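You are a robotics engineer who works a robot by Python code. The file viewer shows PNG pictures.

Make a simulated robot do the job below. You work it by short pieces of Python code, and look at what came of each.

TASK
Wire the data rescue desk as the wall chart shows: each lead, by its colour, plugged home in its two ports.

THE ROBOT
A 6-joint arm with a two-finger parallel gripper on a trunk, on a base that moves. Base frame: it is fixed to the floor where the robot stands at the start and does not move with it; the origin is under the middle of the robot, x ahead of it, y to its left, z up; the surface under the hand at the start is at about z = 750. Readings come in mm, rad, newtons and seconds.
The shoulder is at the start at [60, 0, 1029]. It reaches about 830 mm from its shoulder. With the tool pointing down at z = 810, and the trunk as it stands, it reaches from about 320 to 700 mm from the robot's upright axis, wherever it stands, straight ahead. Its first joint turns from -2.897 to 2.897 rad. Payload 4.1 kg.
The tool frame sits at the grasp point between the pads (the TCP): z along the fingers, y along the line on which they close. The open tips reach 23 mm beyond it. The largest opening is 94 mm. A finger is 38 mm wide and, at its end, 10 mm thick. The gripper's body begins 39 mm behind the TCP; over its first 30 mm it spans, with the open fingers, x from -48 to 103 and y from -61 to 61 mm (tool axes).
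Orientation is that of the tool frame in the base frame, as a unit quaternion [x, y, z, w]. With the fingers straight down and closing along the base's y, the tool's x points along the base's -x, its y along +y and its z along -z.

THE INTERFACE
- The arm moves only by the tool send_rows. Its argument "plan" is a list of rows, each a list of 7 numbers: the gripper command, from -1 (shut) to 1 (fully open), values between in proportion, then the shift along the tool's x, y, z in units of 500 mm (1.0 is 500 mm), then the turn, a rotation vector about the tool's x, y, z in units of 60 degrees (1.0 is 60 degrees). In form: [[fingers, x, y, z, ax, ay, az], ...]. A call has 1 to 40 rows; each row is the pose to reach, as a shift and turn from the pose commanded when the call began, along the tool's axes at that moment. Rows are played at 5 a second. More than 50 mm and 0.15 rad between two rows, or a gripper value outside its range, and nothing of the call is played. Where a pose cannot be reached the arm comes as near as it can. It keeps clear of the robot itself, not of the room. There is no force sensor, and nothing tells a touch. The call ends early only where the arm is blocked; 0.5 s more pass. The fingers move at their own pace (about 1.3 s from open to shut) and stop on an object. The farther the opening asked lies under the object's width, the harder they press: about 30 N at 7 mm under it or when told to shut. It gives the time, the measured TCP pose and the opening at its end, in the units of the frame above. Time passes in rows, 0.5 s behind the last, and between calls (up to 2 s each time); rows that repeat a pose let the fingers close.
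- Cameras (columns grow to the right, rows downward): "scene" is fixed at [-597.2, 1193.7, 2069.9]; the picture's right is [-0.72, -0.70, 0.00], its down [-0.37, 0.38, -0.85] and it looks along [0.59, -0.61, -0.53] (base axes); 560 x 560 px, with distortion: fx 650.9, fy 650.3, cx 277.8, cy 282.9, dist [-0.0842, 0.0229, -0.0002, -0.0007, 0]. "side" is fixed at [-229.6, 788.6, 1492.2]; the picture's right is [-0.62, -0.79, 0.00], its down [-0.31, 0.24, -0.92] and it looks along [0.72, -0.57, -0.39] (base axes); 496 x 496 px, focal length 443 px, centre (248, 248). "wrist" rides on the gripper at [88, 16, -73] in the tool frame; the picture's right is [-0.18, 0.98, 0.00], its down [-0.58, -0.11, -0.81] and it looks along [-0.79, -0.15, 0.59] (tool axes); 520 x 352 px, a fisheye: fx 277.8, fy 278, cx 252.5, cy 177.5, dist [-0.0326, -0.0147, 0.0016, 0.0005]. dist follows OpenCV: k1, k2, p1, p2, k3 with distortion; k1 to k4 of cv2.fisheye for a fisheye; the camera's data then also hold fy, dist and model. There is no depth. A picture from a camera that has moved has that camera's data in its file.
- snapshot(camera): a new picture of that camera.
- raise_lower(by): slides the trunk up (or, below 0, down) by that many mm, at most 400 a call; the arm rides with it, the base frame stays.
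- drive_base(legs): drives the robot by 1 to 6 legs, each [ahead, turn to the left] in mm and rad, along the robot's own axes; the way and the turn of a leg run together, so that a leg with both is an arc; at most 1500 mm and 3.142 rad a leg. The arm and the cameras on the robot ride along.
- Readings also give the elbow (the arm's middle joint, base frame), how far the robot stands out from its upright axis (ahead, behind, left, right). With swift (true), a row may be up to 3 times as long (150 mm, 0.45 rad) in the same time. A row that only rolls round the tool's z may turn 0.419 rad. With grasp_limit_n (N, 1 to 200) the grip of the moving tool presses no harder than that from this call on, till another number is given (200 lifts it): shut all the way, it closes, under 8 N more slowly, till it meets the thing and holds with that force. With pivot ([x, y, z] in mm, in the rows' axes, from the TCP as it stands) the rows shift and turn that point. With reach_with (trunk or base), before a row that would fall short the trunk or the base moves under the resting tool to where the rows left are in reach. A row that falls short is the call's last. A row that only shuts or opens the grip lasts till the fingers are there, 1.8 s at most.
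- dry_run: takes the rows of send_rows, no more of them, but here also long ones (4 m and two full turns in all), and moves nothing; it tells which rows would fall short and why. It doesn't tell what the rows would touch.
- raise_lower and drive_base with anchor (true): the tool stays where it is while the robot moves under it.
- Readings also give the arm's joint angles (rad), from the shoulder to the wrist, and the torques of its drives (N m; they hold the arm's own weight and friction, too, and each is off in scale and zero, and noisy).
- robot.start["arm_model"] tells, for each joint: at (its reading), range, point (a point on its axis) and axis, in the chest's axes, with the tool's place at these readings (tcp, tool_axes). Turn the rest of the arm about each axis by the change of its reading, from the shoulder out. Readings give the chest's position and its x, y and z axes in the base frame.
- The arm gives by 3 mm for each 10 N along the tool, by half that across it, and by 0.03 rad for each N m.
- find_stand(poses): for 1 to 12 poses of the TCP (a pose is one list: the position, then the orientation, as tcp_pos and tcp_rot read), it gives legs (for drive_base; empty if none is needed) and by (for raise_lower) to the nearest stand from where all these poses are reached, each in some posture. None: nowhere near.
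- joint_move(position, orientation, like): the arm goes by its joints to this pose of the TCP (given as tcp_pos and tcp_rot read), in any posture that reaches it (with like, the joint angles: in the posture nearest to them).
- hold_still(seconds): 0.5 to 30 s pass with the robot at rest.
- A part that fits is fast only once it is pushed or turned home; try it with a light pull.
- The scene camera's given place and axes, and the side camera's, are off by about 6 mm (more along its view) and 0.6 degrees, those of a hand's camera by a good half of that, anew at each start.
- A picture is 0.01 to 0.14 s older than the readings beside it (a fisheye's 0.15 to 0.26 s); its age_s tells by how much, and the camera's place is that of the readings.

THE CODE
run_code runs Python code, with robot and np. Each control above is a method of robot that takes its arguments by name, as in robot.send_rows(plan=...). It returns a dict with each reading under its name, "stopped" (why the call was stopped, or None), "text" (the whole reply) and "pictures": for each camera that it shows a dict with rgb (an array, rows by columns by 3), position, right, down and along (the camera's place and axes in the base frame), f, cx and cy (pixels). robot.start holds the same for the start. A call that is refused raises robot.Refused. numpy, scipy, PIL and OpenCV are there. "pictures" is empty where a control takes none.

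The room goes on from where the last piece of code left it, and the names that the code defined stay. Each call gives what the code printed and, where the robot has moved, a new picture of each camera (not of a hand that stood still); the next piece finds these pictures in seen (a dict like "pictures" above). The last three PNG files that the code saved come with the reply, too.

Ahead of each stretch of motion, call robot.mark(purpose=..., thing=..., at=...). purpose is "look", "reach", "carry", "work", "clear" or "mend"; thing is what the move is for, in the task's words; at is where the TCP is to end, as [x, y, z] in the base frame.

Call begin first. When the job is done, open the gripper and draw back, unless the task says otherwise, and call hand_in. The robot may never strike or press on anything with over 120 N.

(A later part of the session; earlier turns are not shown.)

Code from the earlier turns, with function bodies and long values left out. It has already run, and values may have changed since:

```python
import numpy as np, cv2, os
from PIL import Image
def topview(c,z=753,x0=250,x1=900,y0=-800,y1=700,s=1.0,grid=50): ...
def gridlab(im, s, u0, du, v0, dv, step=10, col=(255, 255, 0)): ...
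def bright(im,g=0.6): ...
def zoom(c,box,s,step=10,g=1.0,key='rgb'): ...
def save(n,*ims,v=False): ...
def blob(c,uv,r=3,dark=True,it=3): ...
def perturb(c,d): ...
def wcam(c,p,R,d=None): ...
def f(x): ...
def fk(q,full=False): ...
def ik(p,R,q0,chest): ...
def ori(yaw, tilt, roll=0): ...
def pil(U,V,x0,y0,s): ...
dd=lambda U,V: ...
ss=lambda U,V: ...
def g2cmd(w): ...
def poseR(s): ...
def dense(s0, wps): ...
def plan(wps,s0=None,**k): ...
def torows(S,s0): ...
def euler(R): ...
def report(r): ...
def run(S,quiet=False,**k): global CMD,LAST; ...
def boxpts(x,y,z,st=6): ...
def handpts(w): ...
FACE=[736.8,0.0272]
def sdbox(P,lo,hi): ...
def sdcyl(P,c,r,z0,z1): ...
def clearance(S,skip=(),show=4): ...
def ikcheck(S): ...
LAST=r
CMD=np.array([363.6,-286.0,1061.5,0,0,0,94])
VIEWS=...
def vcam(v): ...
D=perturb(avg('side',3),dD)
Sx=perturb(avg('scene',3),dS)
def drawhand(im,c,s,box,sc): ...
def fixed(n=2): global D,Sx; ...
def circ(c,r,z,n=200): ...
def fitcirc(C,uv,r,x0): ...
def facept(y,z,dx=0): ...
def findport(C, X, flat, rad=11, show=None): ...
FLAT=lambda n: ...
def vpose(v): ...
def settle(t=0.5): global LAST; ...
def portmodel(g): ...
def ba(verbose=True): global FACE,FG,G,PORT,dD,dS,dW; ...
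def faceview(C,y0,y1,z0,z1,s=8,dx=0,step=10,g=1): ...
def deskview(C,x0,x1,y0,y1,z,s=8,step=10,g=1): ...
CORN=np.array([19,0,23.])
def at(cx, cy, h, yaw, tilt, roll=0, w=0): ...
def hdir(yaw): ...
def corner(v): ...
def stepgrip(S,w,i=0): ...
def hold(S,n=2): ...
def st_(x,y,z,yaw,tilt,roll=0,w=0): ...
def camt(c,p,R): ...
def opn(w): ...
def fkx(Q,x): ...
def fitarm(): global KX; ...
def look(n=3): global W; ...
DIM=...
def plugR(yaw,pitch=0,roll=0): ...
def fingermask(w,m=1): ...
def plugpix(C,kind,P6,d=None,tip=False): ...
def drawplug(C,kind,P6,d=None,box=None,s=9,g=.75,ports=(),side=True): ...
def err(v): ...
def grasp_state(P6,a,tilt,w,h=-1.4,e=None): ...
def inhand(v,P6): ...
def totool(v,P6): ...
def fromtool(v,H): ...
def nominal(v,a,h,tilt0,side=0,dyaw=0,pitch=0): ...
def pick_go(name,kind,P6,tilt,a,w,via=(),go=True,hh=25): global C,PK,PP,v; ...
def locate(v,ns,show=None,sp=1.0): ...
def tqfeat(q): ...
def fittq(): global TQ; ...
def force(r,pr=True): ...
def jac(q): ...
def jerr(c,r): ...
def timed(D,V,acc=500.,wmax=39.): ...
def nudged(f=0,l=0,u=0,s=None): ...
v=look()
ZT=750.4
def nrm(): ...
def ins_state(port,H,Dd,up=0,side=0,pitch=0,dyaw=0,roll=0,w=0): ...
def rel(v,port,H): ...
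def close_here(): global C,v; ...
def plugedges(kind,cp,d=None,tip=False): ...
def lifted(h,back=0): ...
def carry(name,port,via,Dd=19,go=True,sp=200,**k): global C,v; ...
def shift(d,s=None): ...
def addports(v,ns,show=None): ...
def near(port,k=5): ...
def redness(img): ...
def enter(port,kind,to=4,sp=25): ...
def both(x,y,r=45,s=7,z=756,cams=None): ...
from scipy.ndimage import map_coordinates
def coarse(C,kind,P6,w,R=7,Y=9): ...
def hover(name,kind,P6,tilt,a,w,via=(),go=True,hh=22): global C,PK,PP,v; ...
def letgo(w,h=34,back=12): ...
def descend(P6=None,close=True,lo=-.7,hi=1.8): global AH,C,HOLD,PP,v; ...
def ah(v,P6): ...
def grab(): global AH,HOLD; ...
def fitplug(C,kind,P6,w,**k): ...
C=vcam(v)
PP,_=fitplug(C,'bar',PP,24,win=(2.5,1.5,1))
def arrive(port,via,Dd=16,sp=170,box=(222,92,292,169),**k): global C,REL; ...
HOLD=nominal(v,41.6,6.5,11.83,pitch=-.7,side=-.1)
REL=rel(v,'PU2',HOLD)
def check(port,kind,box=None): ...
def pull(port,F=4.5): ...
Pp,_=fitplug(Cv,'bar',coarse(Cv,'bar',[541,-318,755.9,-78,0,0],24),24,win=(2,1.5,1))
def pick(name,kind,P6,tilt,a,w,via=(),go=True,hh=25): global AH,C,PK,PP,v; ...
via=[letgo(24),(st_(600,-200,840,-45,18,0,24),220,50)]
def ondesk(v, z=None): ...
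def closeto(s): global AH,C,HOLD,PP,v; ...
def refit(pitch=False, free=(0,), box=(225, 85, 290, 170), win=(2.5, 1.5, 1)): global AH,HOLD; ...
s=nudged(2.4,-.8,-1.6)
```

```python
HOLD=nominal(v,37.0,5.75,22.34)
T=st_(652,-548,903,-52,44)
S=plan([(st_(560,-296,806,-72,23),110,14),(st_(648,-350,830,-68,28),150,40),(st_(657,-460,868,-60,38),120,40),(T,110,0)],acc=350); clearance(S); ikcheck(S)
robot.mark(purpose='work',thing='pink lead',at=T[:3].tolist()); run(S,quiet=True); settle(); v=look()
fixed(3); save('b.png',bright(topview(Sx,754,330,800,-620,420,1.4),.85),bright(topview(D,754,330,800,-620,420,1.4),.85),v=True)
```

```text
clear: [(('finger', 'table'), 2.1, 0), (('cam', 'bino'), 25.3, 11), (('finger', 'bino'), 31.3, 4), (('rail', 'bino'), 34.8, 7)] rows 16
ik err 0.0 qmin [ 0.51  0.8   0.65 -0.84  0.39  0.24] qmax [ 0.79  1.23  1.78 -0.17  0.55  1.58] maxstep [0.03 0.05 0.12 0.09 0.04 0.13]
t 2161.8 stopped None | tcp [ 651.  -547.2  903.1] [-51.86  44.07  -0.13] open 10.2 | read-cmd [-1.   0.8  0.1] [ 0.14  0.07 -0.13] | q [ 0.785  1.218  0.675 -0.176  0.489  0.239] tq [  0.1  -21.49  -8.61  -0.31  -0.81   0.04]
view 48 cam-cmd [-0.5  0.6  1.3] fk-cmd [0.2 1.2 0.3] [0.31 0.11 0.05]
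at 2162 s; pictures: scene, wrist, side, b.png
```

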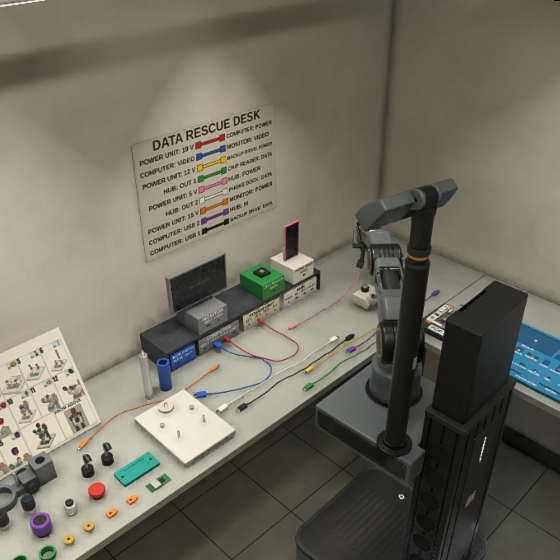

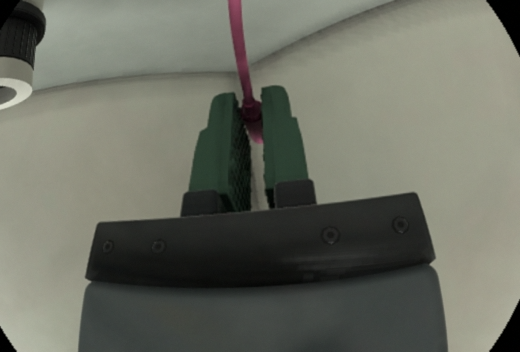

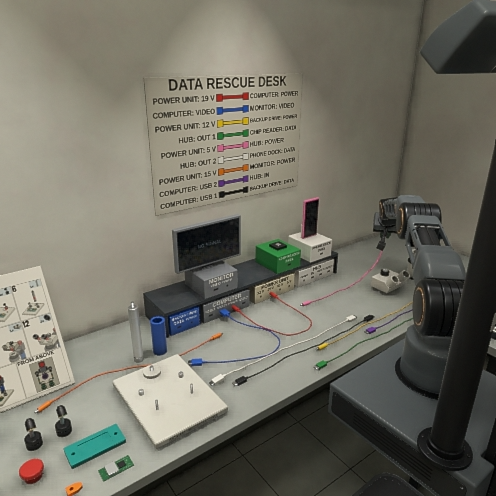

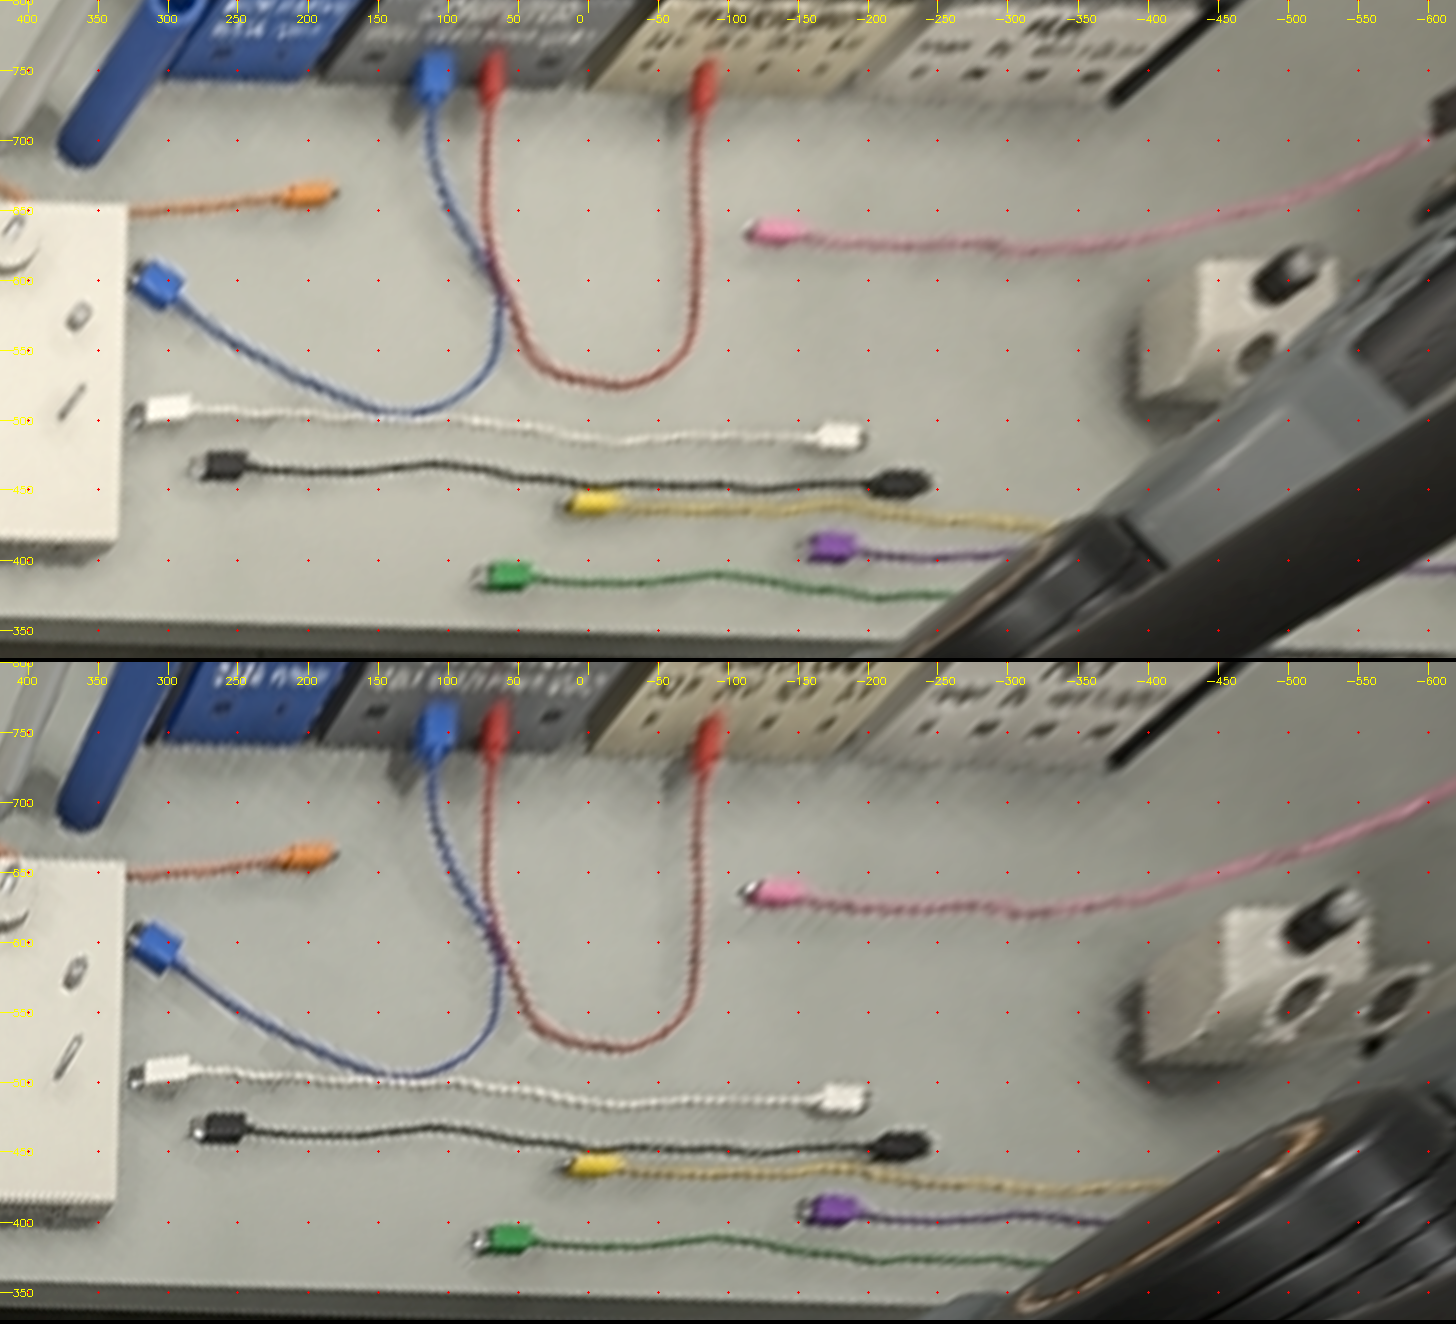

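```python
via=[(st_(660,-440,892,-28,33),140,40),(st_(655,-335,858,-6,24),140,40),(st_(648,-245,818,-2,22.3),130,25)]
carry('pink lead','H_PWR',via,Dd=16,go=False); clearance([ins_state('H_PWR',HOLD,0)])
BOX=(222,88,292,165)
arrive('H_PWR',via,sp=120,box=BOX)
```

```text
clear: [(('finger', 'table'), 15.2, 16), (('finger', 'lower'), 17.8, 16), (('bulge', 'chip'), 19.6, 16), (('bulge', 'dock'), 22.3, 16)] rows 17
ik err 0.0 qmin [ 0.41  0.87  0.69 -0.15  0.4  -0.8 ] qmax [0.78 1.21 1.52 0.41 0.58 0.21] maxstep [0.05 0.06 0.1  0.12 0.04 0.16]
clear: [(('finger', 'lower'), 1.8, 0), (('bulge', 'chip'), 3.7, 0), (('bulge', 'dock'), 10.9, 0), (('finger', 'shelf'), 13.3, 0)] rows 1
clear: [(('finger', 'table'), 15.2, 16), (('finger', 'lower'), 17.8, 16), (('bulge', 'chip'), 19.6, 16), (('bulge', 'dock'), 22.3, 16)] rows 17
ik err 0.0 qmin [ 0.41  0.87  0.69 -0.15  0.4  -0.8 ] qmax [0.78 1.21 1.52 0.41 0.58 0.21] maxstep [0.04 0.06 0.11 0.12 0.04 0.18]
t 2166.6 stopped None | tcp [ 686.7 -216.3  795.1] [-1.51 22.15  0.06] open 10.3 | read-cmd [ 0.1 -0.8  1. ] [ 0.07 -0.19  0.06] | q [ 0.41   0.97   1.403  0.347  0.429 -0.675] tq [  0.23 -18.38  -6.24  -0.05  -0.31   0.  ]
view 49 cam-cmd [-1.4  0.1 -0. ] fk-cmd [-0.5 -0.3  0.4] [ 0.03 -0.1  -0.01]
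H_IN x | PU4 [0.04 0.22] | H_O1 [0.01 0.53] | CHIP x | PU3 [0.13 0.12] | DOCK x | H_O2 [0.07 0.62] | PU2 x | 
located: dp [ 0.05 -0.03 -0.37] dr [ 0.06 -0.   -0.02] res px [0.0, 0.1, 0.0, -0.1, -0.0, 0.2, -0.0, -0.2]
tip rel. port: along -7.46 left -0.33 up 0.01 | yaw 0.02 pitch -0.11 roll 0.05
force on hand ~ [ 0.7  0.1 -0.3] res [ 0.23 -0.09  0.15 -0.02  0.04]
at 2167 s; pictures: scene, wrist, side, a.png, b.png
```

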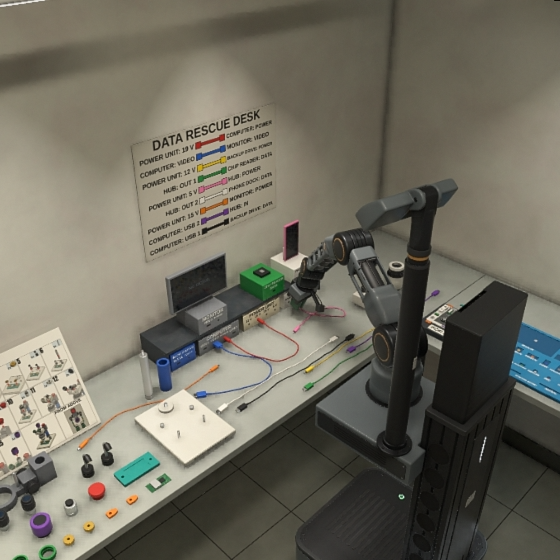

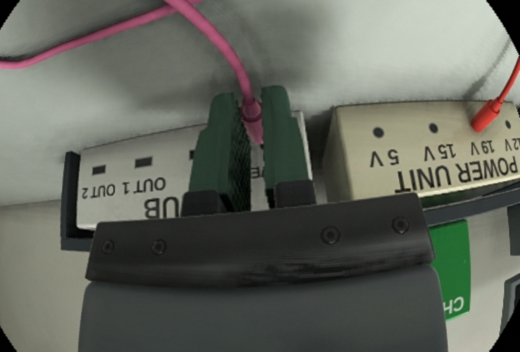

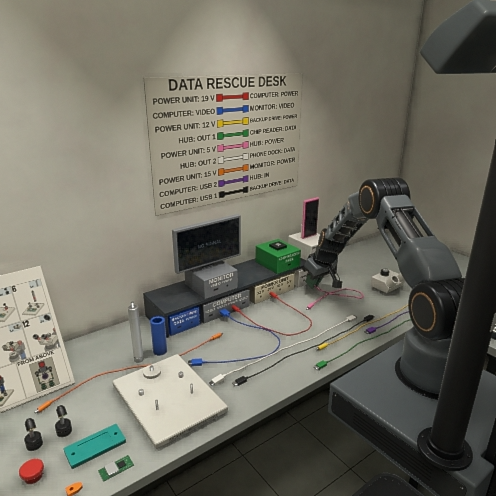

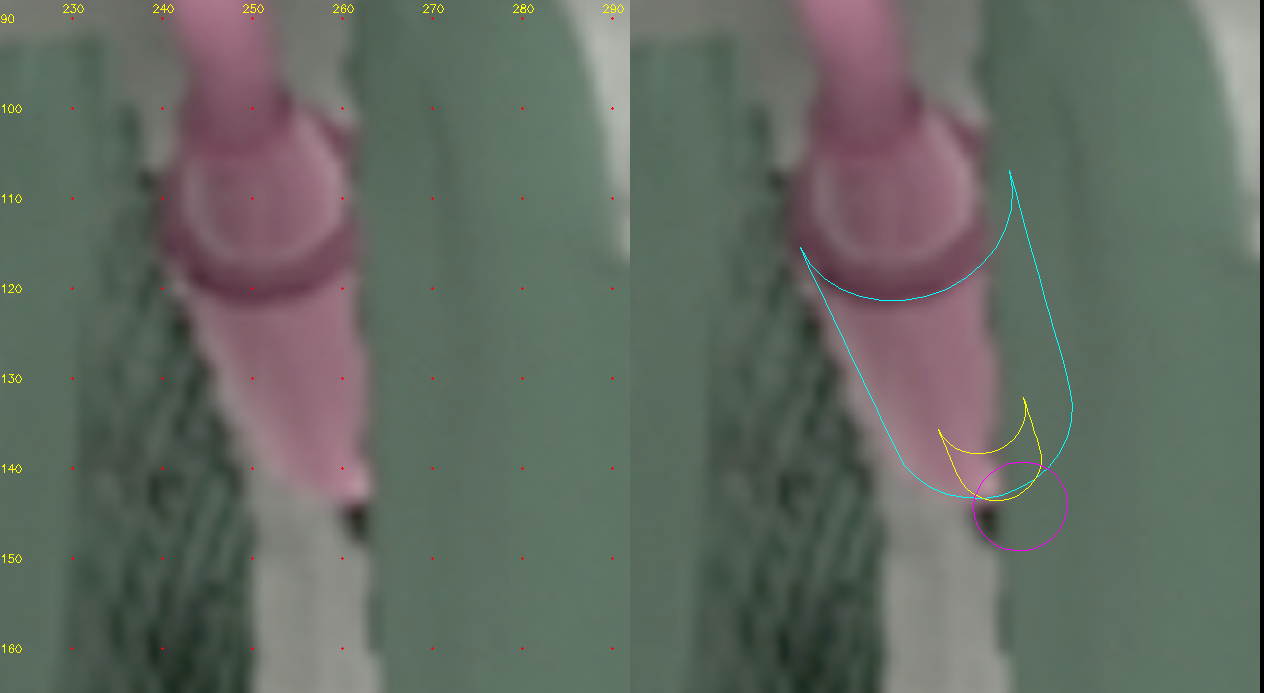

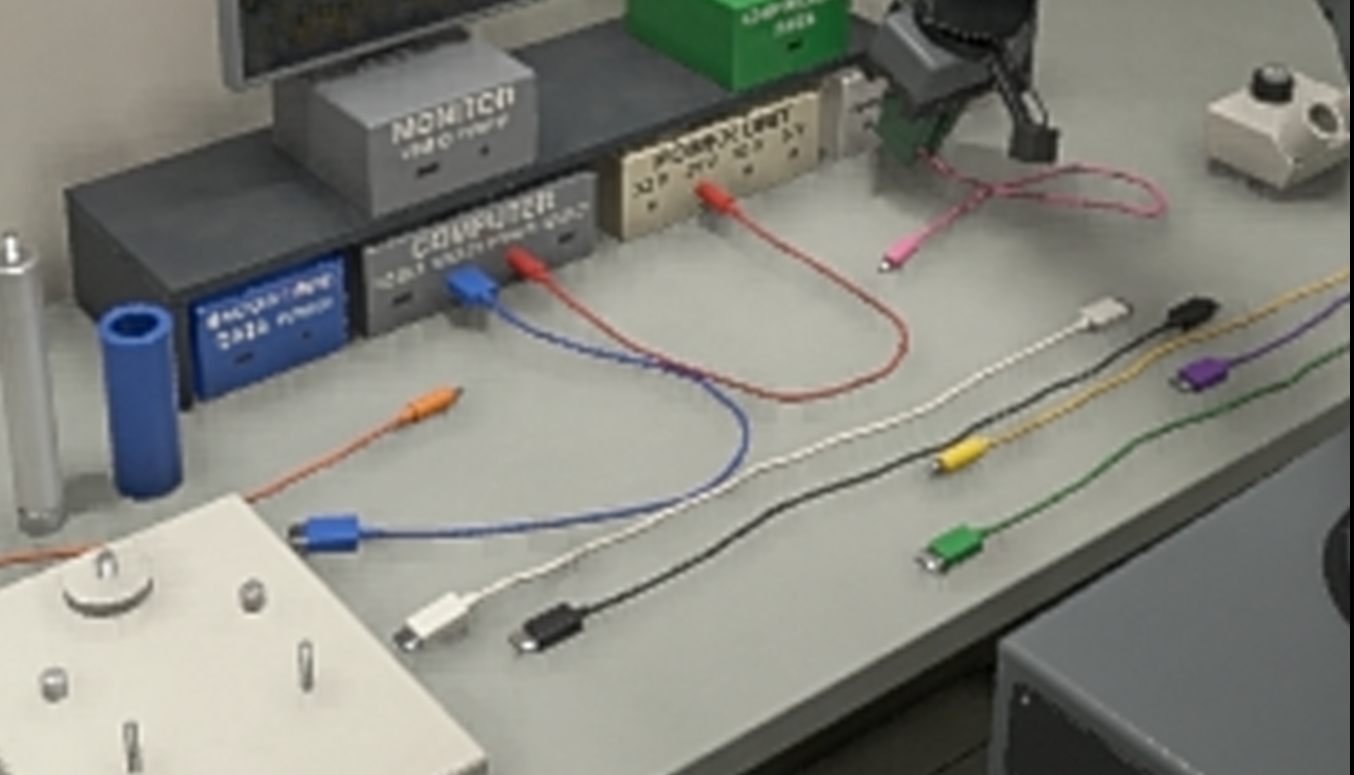

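```python
def insert(port,bias=(0,0),to=5,final=16.8):
    global REL
    kind=PK['kind']; REL=REL-[0,bias[0],bias[1]]
    enter(port,kind,to=to); a0=Image.open('a.png').copy(); f=-force(LAST,False)@nrm()
    if not(REL[0]>1.3 and f<10.5): print('NOT ENTERED?'); return False
    run(plan([(shift([final-to,0,0]),20,0)]),quiet=True); check(port,kind); f=-force(LAST,False)@nrm()
    if not(REL[0]>7.6 and f>14): print('NOT HOME?'); return False
    a=REL[0]; pull(port); print('HOME' if REL[0]>a-.6 else 'CAME OUT?'); return True
insert('H_PWR',bias=(-.2,.3))
```

```text
t 2168.1 stopped None | tcp [ 696.9 -215.   793.9] [-1.37 22.03  0.15] open 10.2 | read-cmd [-2.2  0.7 -0.4] [ 0.2  -0.31  0.15] | q [ 0.403  0.998  1.344  0.319  0.463 -0.639] tq [ -0.09 -19.01  -8.01   0.1   -1.03   0.06]
view 50 cam-cmd [-2.2  0.3  0.6] fk-cmd [-2.5 -0.2  0.1] [ 0.11 -0.42  0.17]
H_IN x | PU4 [ 0.11 -0.39] | H_O1 [-0.17 -0.43] | CHIP x | PU3 [ 0.2  -0.37] | DOCK x | H_O2 [-0.23 -0.45] | PU2 x | 
located: dp [ 0.25 -0.02  0.3 ] dr [-0.01 -0.    0.  ] res px [0.0, -0.0, 0.0, 0.0, -0.0, -0.0, -0.0, 0.0]
tip rel. port: along 3.03 left -0.03 up 0.41 | yaw 0.11 pitch -0.42 roll 0.16
force on hand ~ [-4.6  1.5  1.1] res [-0.09 -0.41 -1.49  0.12 -0.68]
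t 2169.5 stopped None | tcp [ 704.  -214.1  794.8] [-1.6  21.43  0.19] open 10.3 | read-cmd [-6.9  2.   0.5] [-0.02 -0.91  0.19] | q [ 0.396  1.023  1.29   0.286  0.499 -0.599] tq [ -2.61 -21.57 -12.42   0.68  -3.04   0.06]
view 51 cam-cmd [-6.9  1.4  0.7] fk-cmd [-6.   0.3  0.1] [ 0.12 -1.06  0.24]
H_IN x | PU4 [-0.17  0.1 ] | H_O1 [1.13 0.24] | CHIP x | PU3 [-0.46  0.07] | DOCK x | H_O2 [1.5 0.3] | PU2 x | 
located: dp [-1.11 -0.26  0.34] dr [ 0.02 -0.   -0.01] res px [0.0, 0.1, -0.0, -0.0, -0.0, 0.1, -0.0, -0.1]
tip rel. port: along 9.72 left 0.18 up 0.01 | yaw 0.11 pitch -1.06 roll 0.27
force on hand ~ [-19.    2.6   2.8] res [-2.61 -2.7  -5.79  0.7  -2.69]
t 2170.7 stopped None | tcp [ 703.6 -214.   794.3] [-1.39 22.26  0.04] open 10.3 | read-cmd [ 1.1  1.8 -0. ] [ 0.18 -0.08  0.04] | q [ 0.398  1.011  1.318  0.311  0.468 -0.627] tq [  1.21 -19.4   -6.58  -0.11  -0.06  -0.05]
view 52 cam-cmd [1.3 0.8 0.5] fk-cmd [0.2 0.2 0.3] [ 0.14 -0.08  0.  ]
H_IN x | PU4 [0.53 0.02] | H_O1 [-0.14  0.28] | CHIP x | PU3 [ 0.85 -0.08] | DOCK x | H_O2 [-0.24  0.36] | PU2 x | 
located: dp [ 0.62 -0.31 -0.4 ] dr [ 0.05 -0.   -0.02] res px [0.0, 0.1, 0.0, -0.1, -0.1, 0.2, -0.1, -0.1]
tip rel. port: along 9.7 left 0.17 up 0.12 | yaw 0.12 pitch -0.08 roll 0.05
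force on hand ~ [ 3.2  0.7 -2.3] res [ 1.21 -0.65  0.02 -0.09  0.3 ]
HOME
at 2171 s; pictures: scene, wrist, side, a.png
```

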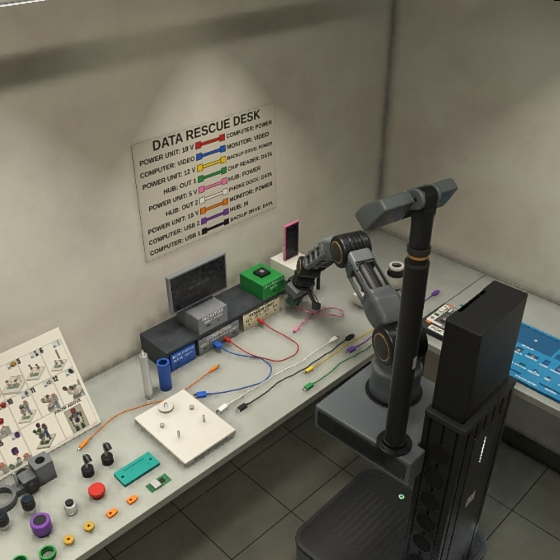

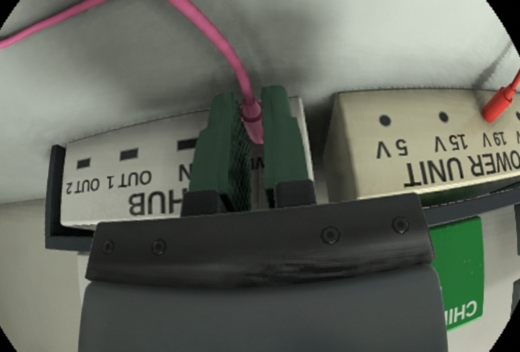

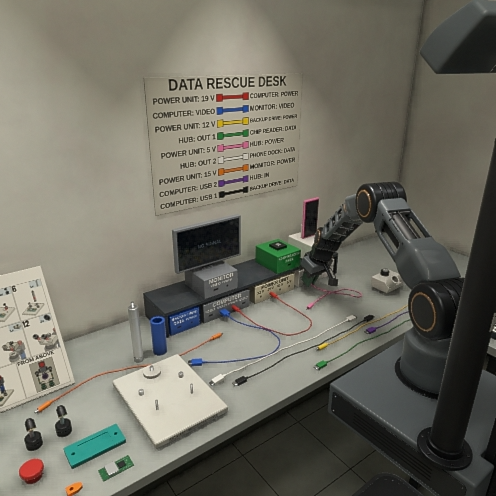

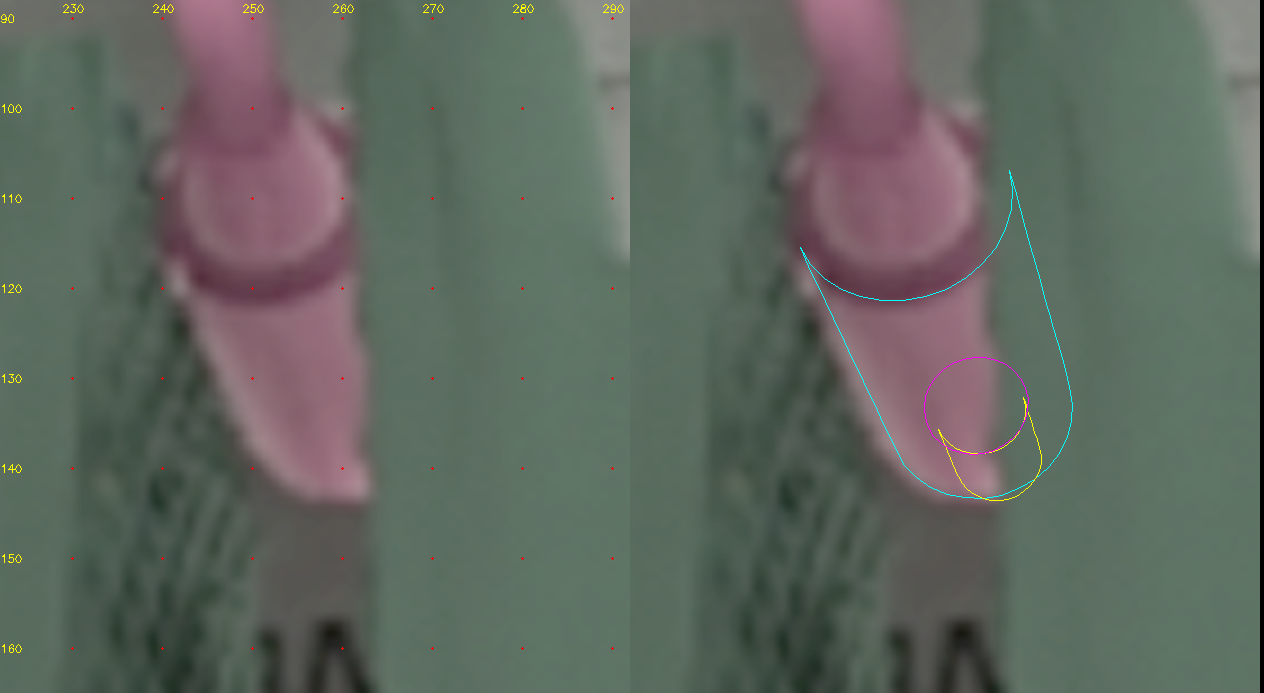

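```python
def seated(i,port,kind,s=8):
    Cv=vcam(VIEWS[i]); P_=np.r_[PORT[port],-np.degrees(np.arctan(FACE[1])),0,0]
    return drawplug(Cv,kind,P_,s=s,g=.7)
save('a.png',seated(42,'C_PWR','bar',7),seated(49,'PU2','bar',7))
save('c.png',seated(33,'C_VID','vid',7))
fixed(4); save('b.png',*both(600,-220,130,2.6))
```

```text
at 2171 s; pictures: a.png, c.png, b.png
```

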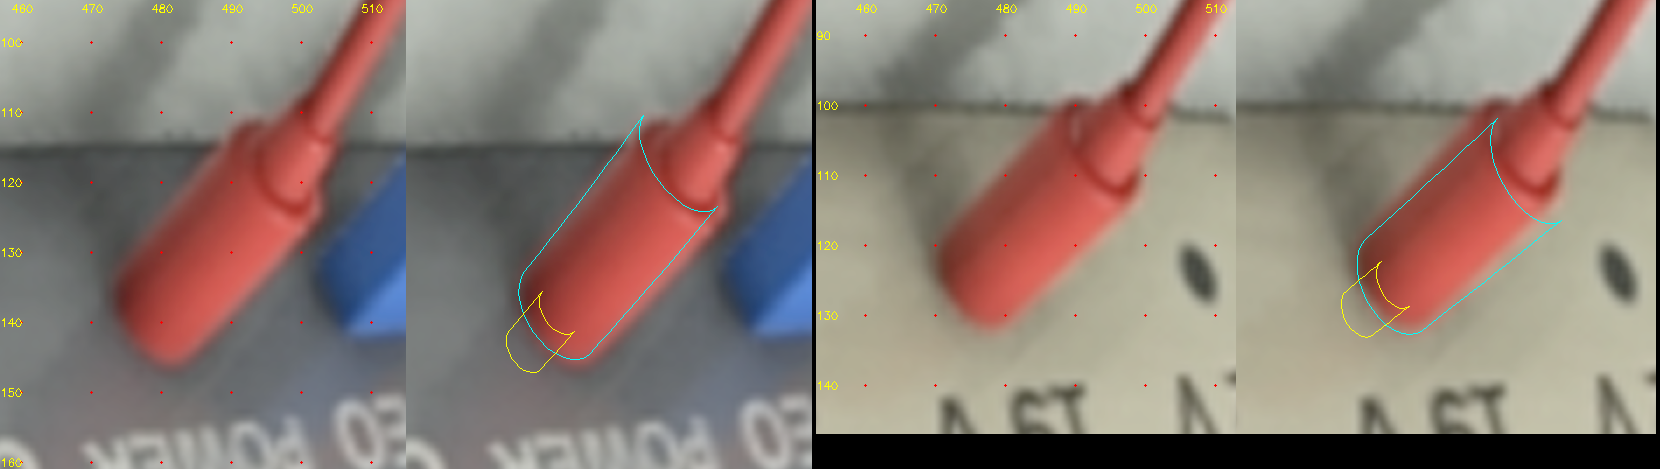

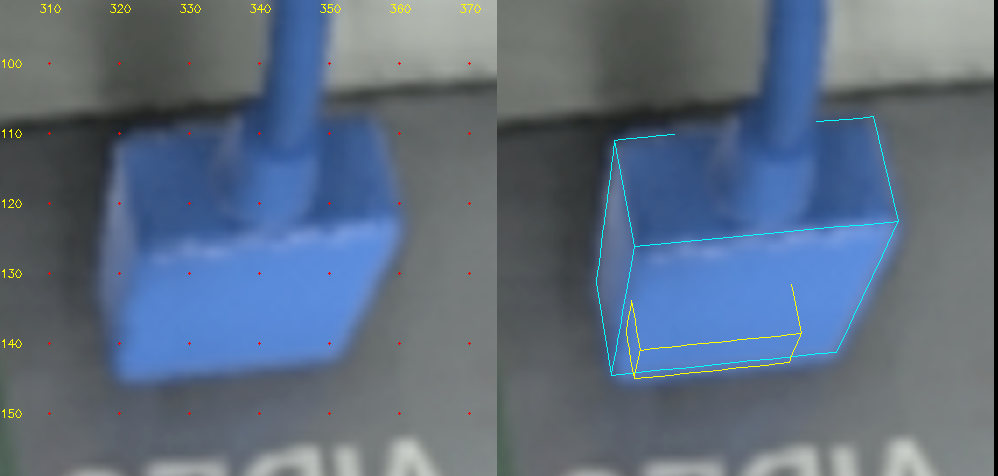

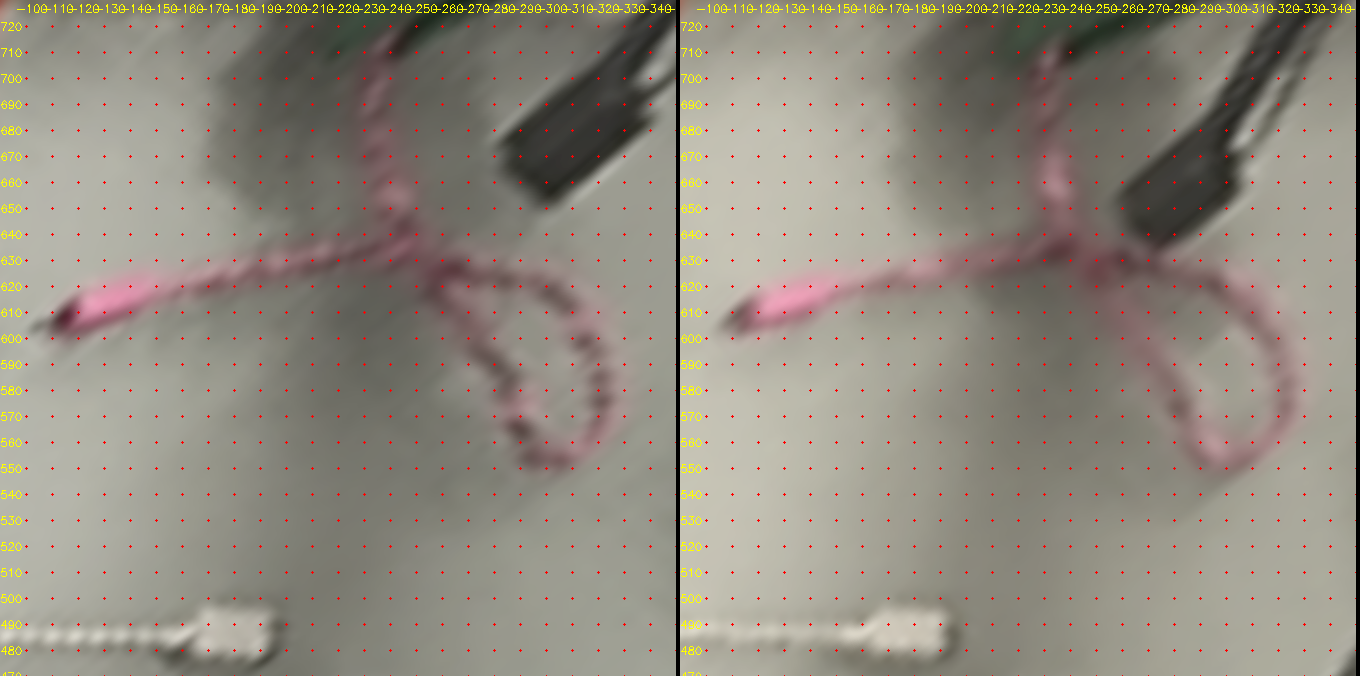

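```python
_gs=grasp_state
def grasp_state(P6,a,tilt,w,h=-1.4,e=None): return _gs(P6,a,tilt,w,h=h-.5,e=e)
via=[letgo(24,36,14),(st_(640,-180,835,50,22.5,0,24),200,30)]
pick('pink lead','bar',[609.5,-113.5,755.9,104,0,0],22.5,37.3,24,via=via)
```

```text
clear: [(('finger', 'lower'), 5.4, 0), (('bulge', 'chip'), 7.2, 0), (('bulge', 'dock'), 12.8, 0), (('finger', 'shelf'), 12.9, 1)] rows 18
ik err 0.0 qmin [ 0.39  0.85  1.34  0.31  0.47 -2.43] qmax [ 0.46  1.03  1.49  0.56  1.07 -0.63] maxstep [0.01 0.07 0.06 0.08 0.05 0.2 ]
t 2175.9 stopped None | tcp [ 615.5 -140.9  778.5] [ 1.0407e+02  2.2590e+01 -8.0000e-02] open 24.1 | read-cmd [-0.9  0.3  1.6] [ 0.07  0.09 -0.08] | q [ 0.387  1.033  1.335  0.365  1.045 -2.433] tq [  0.17 -17.12  -5.79   0.03  -0.05   0.  ]
view 53 cam-cmd [-1.4  0.7  1.1] fk-cmd [-0.9  1.4  1.7] [0.18 0.03 0.  ]
force on hand ~ [-1.6  0.8  2.7] res [ 0.17  0.94 -0.13 -0.07 -0.43]
plug [ 608.74 -115.56  755.9   105.77    0.      0.  ] {} {'sidea': (11, 0.18), 'sideb': (12, -0.1), 'front': (14, 0.03)}
a,side,h,tilt,dyaw [33.91  0.65  5.83 22.53  1.59] corner z 750.07
at 2176 s; pictures: scene, wrist, side, a.png
```

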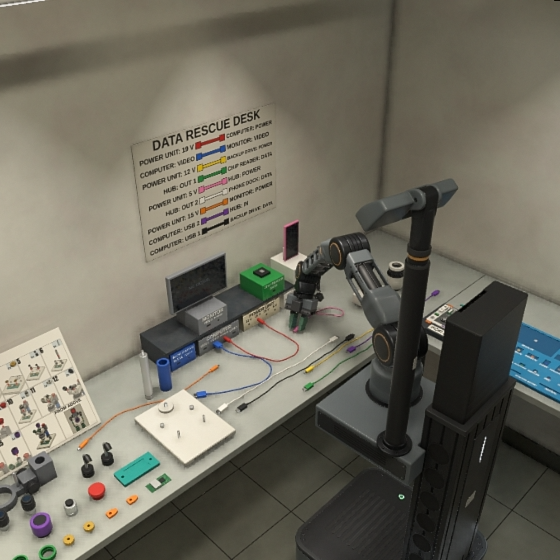

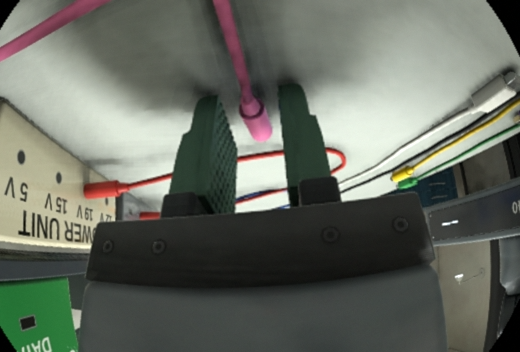

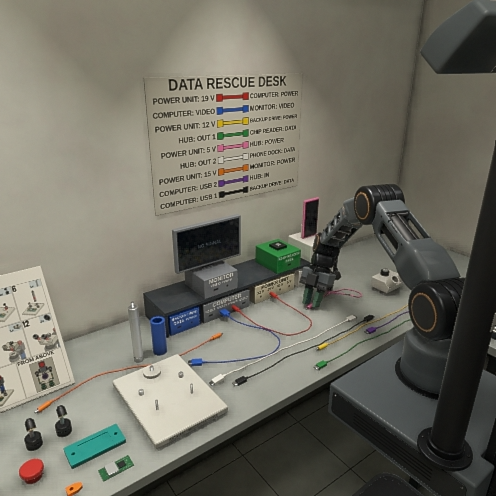

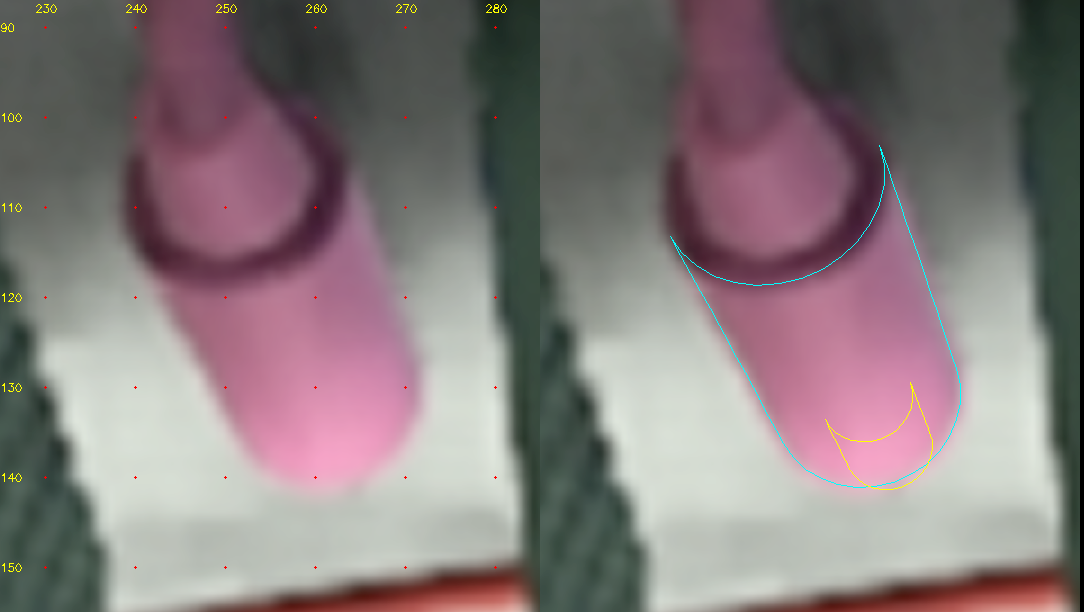

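```python
locate(v,['PU3','PU4','CHIP']); save('c.png',seated(53,'PU2','bar',9))
def fix(a=None):
    a=PK['a'] if a is None else a
    s=nudged(AH[0]-a,AH[1]-AH[4]*.0175*27,0); s[3]+=AH[4]; return s
v['dp']=np.zeros(3); v['dr']=np.zeros(3)
closeto(fix(37.2))
```

```text
PU3 [1.64 0.24] | PU4 [1.55 0.17] | CHIP [1.53 0.49] | 
located: dp [ 0.34 -1.13 -0.34] dr [-0.  0. -0.] res px [0.0, -0.1, -0.0, 0.0, -0.0, 0.0]
t 2177.5 stopped None | tcp [ 616.4 -145.6  778.3] [1.0568e+02 2.2570e+01 2.0000e-02] open 9.7 | read-cmd [-0.9 -1.2  1.4] [0.09 0.07 0.02] | q [ 0.391  1.04   1.318  0.353  1.061 -2.45 ] tq [  0.25 -17.9   -5.54   0.05   0.43   0.02]
view 54 cam-cmd [-1.7 -0.7  2. ] fk-cmd [-1.4  0.9  2.3] [-0.03  0.    0.01]
force on hand ~ [0.5 0.2 0.2] res [ 0.25  0.23  0.16 -0.04  0.05]
dz -0.5
a,side,h,tilt,dyaw [37.6  -0.57  5.75 22.5   0.2 ] corner z 750.15
refit da 0.6 g 0.81 -> a 38.2 h 5.75 tilt 22.5
at 2178 s; pictures: scene, wrist, side, c.png, a.png
```

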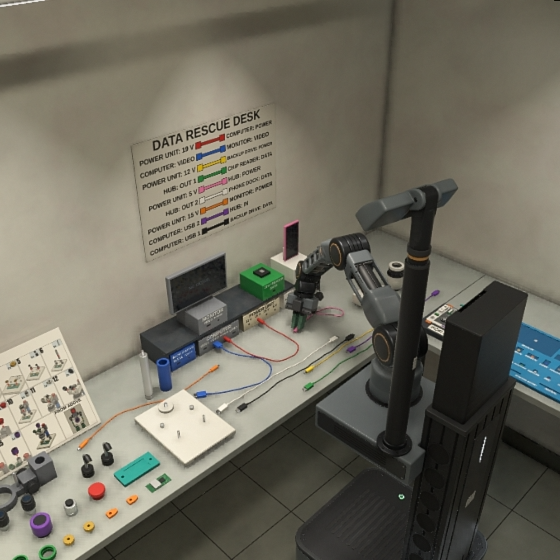

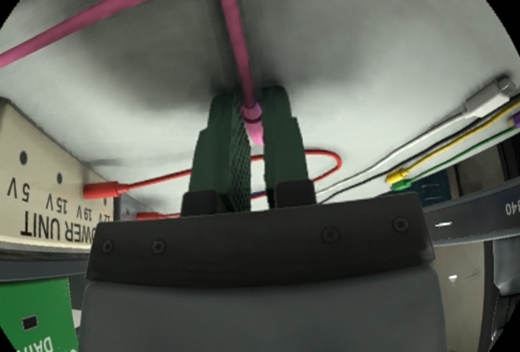

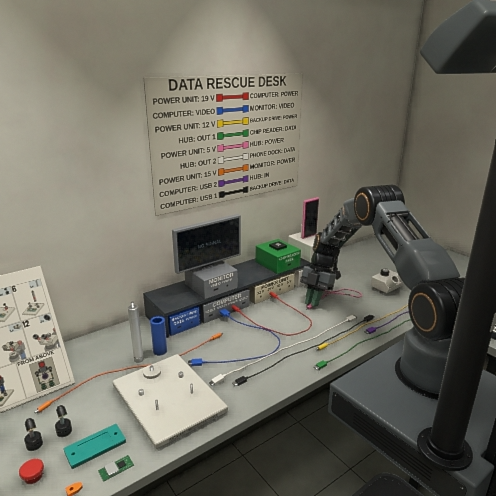

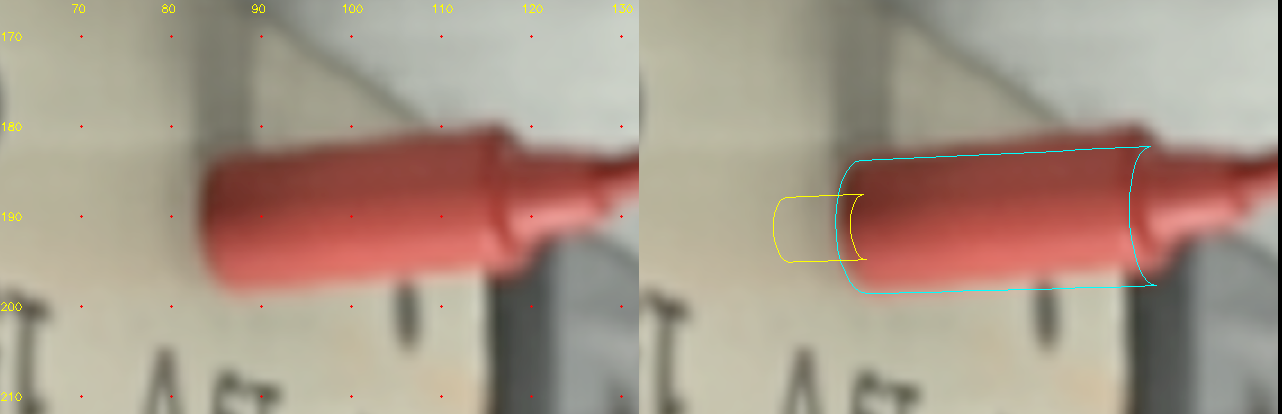

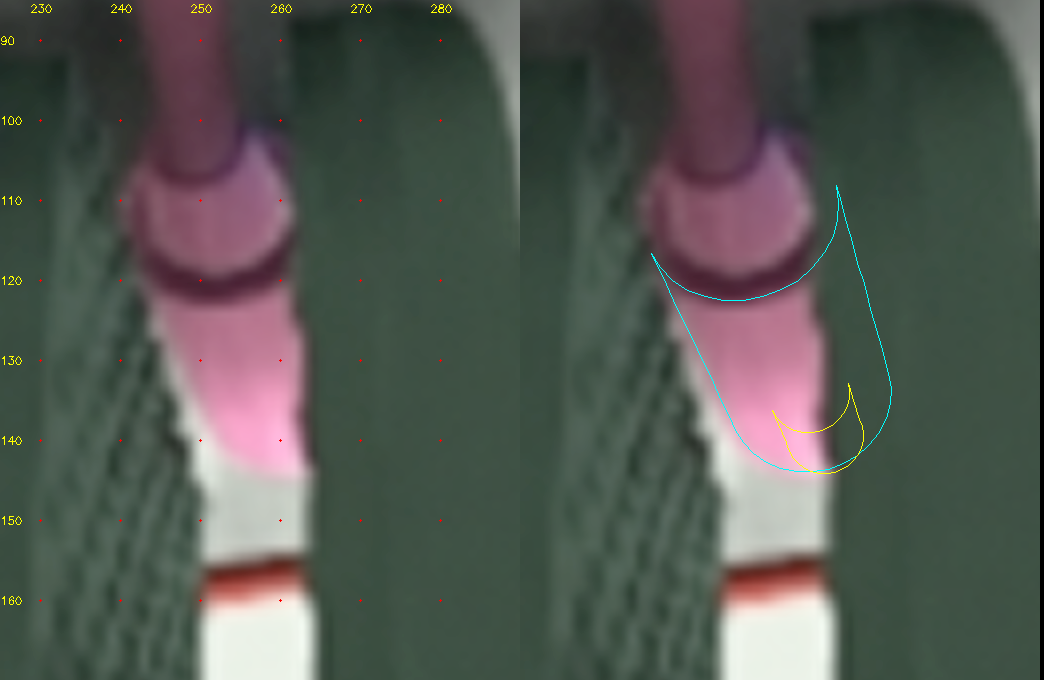

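```python
HOLD=nominal(v,38.3,5.8,22.5)
via=[(st_(615,-125,812,98,22.5),110,14),(st_(632,-5,822,62,22.5),150,45),(st_(645,-125,812,2,22.5),150,25)]
carry('pink lead','PU4',via,Dd=16,go=False); clearance([ins_state('PU4',HOLD,0)])
arrive('PU4',via,sp=120,box=BOX)
```

```text
clear: [(('finger', 'table'), 4.3, 0), (('finger', 'lower'), 19.3, 17), (('bulge', 'chip'), 21.2, 17), (('bulge', 'shelf'), 29.1, 17)] rows 18
ik err 0.0 qmin [ 0.18  0.75  1.34  0.3   0.28 -2.43] qmax [ 0.39  1.02  1.77  0.7   1.05 -0.53] maxstep [0.05 0.07 0.1  0.12 0.08 0.21]
clear: [(('finger', 'lower'), 3.2, 0), (('bulge', 'chip'), 5.2, 0), (('finger', 'shelf'), 14.8, 0), (('finger', 'table'), 15.1, 0)] rows 1
clear: [(('finger', 'table'), 4.0, 0), (('finger', 'lower'), 19.3, 18), (('bulge', 'chip'), 21.2, 18), (('bulge', 'shelf'), 29.1, 18)] rows 19
ik err 0.0 qmin [ 0.18  0.75  1.34  0.3   0.28 -2.43] qmax [ 0.39  1.02  1.77  0.7   1.05 -0.53] maxstep [0.05 0.06 0.08 0.1  0.08 0.2 ]
t 2182.2 stopped None | tcp [ 686.1 -147.1  795.4] [-1.53 22.49 -0.05] open 9.7 | read-cmd [-0.9 -0.6  1.4] [ 0.05 -0.01 -0.05] | q [ 0.288  0.909  1.531  0.305  0.335 -0.532] tq [  0.31 -17.9   -6.1   -0.1   -0.38  -0.04]
view 55 cam-cmd [-1.1 -0.1  1.4] fk-cmd [-1.3 -0.8  0.6] [ 0.08  0.01 -0.05]
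PU3 [0.24 0.2 ] | H_PWR x | PU2 x | CHIP x | H_IN [-0.01  0.37] | PU1 [0.5  0.07] | H_O1 [-0.07  0.42] | DOCK x | 
located: dp [ 0.3  -0.21 -0.36] dr [ 0.03 -0.   -0.01] res px [0.0, 0.0, -0.0, -0.1, -0.0, 0.1, -0.0, -0.1]
tip rel. port: along -7.95 left -1.02 up 0.21 | yaw 0.06 pitch 0.01 roll -0.02
force on hand ~ [ 0.7  0.4 -0.8] res [ 0.31 -0.33 -0.02 -0.04  0.01]
at 2182 s; pictures: scene, wrist, side, a.png, b.png
```

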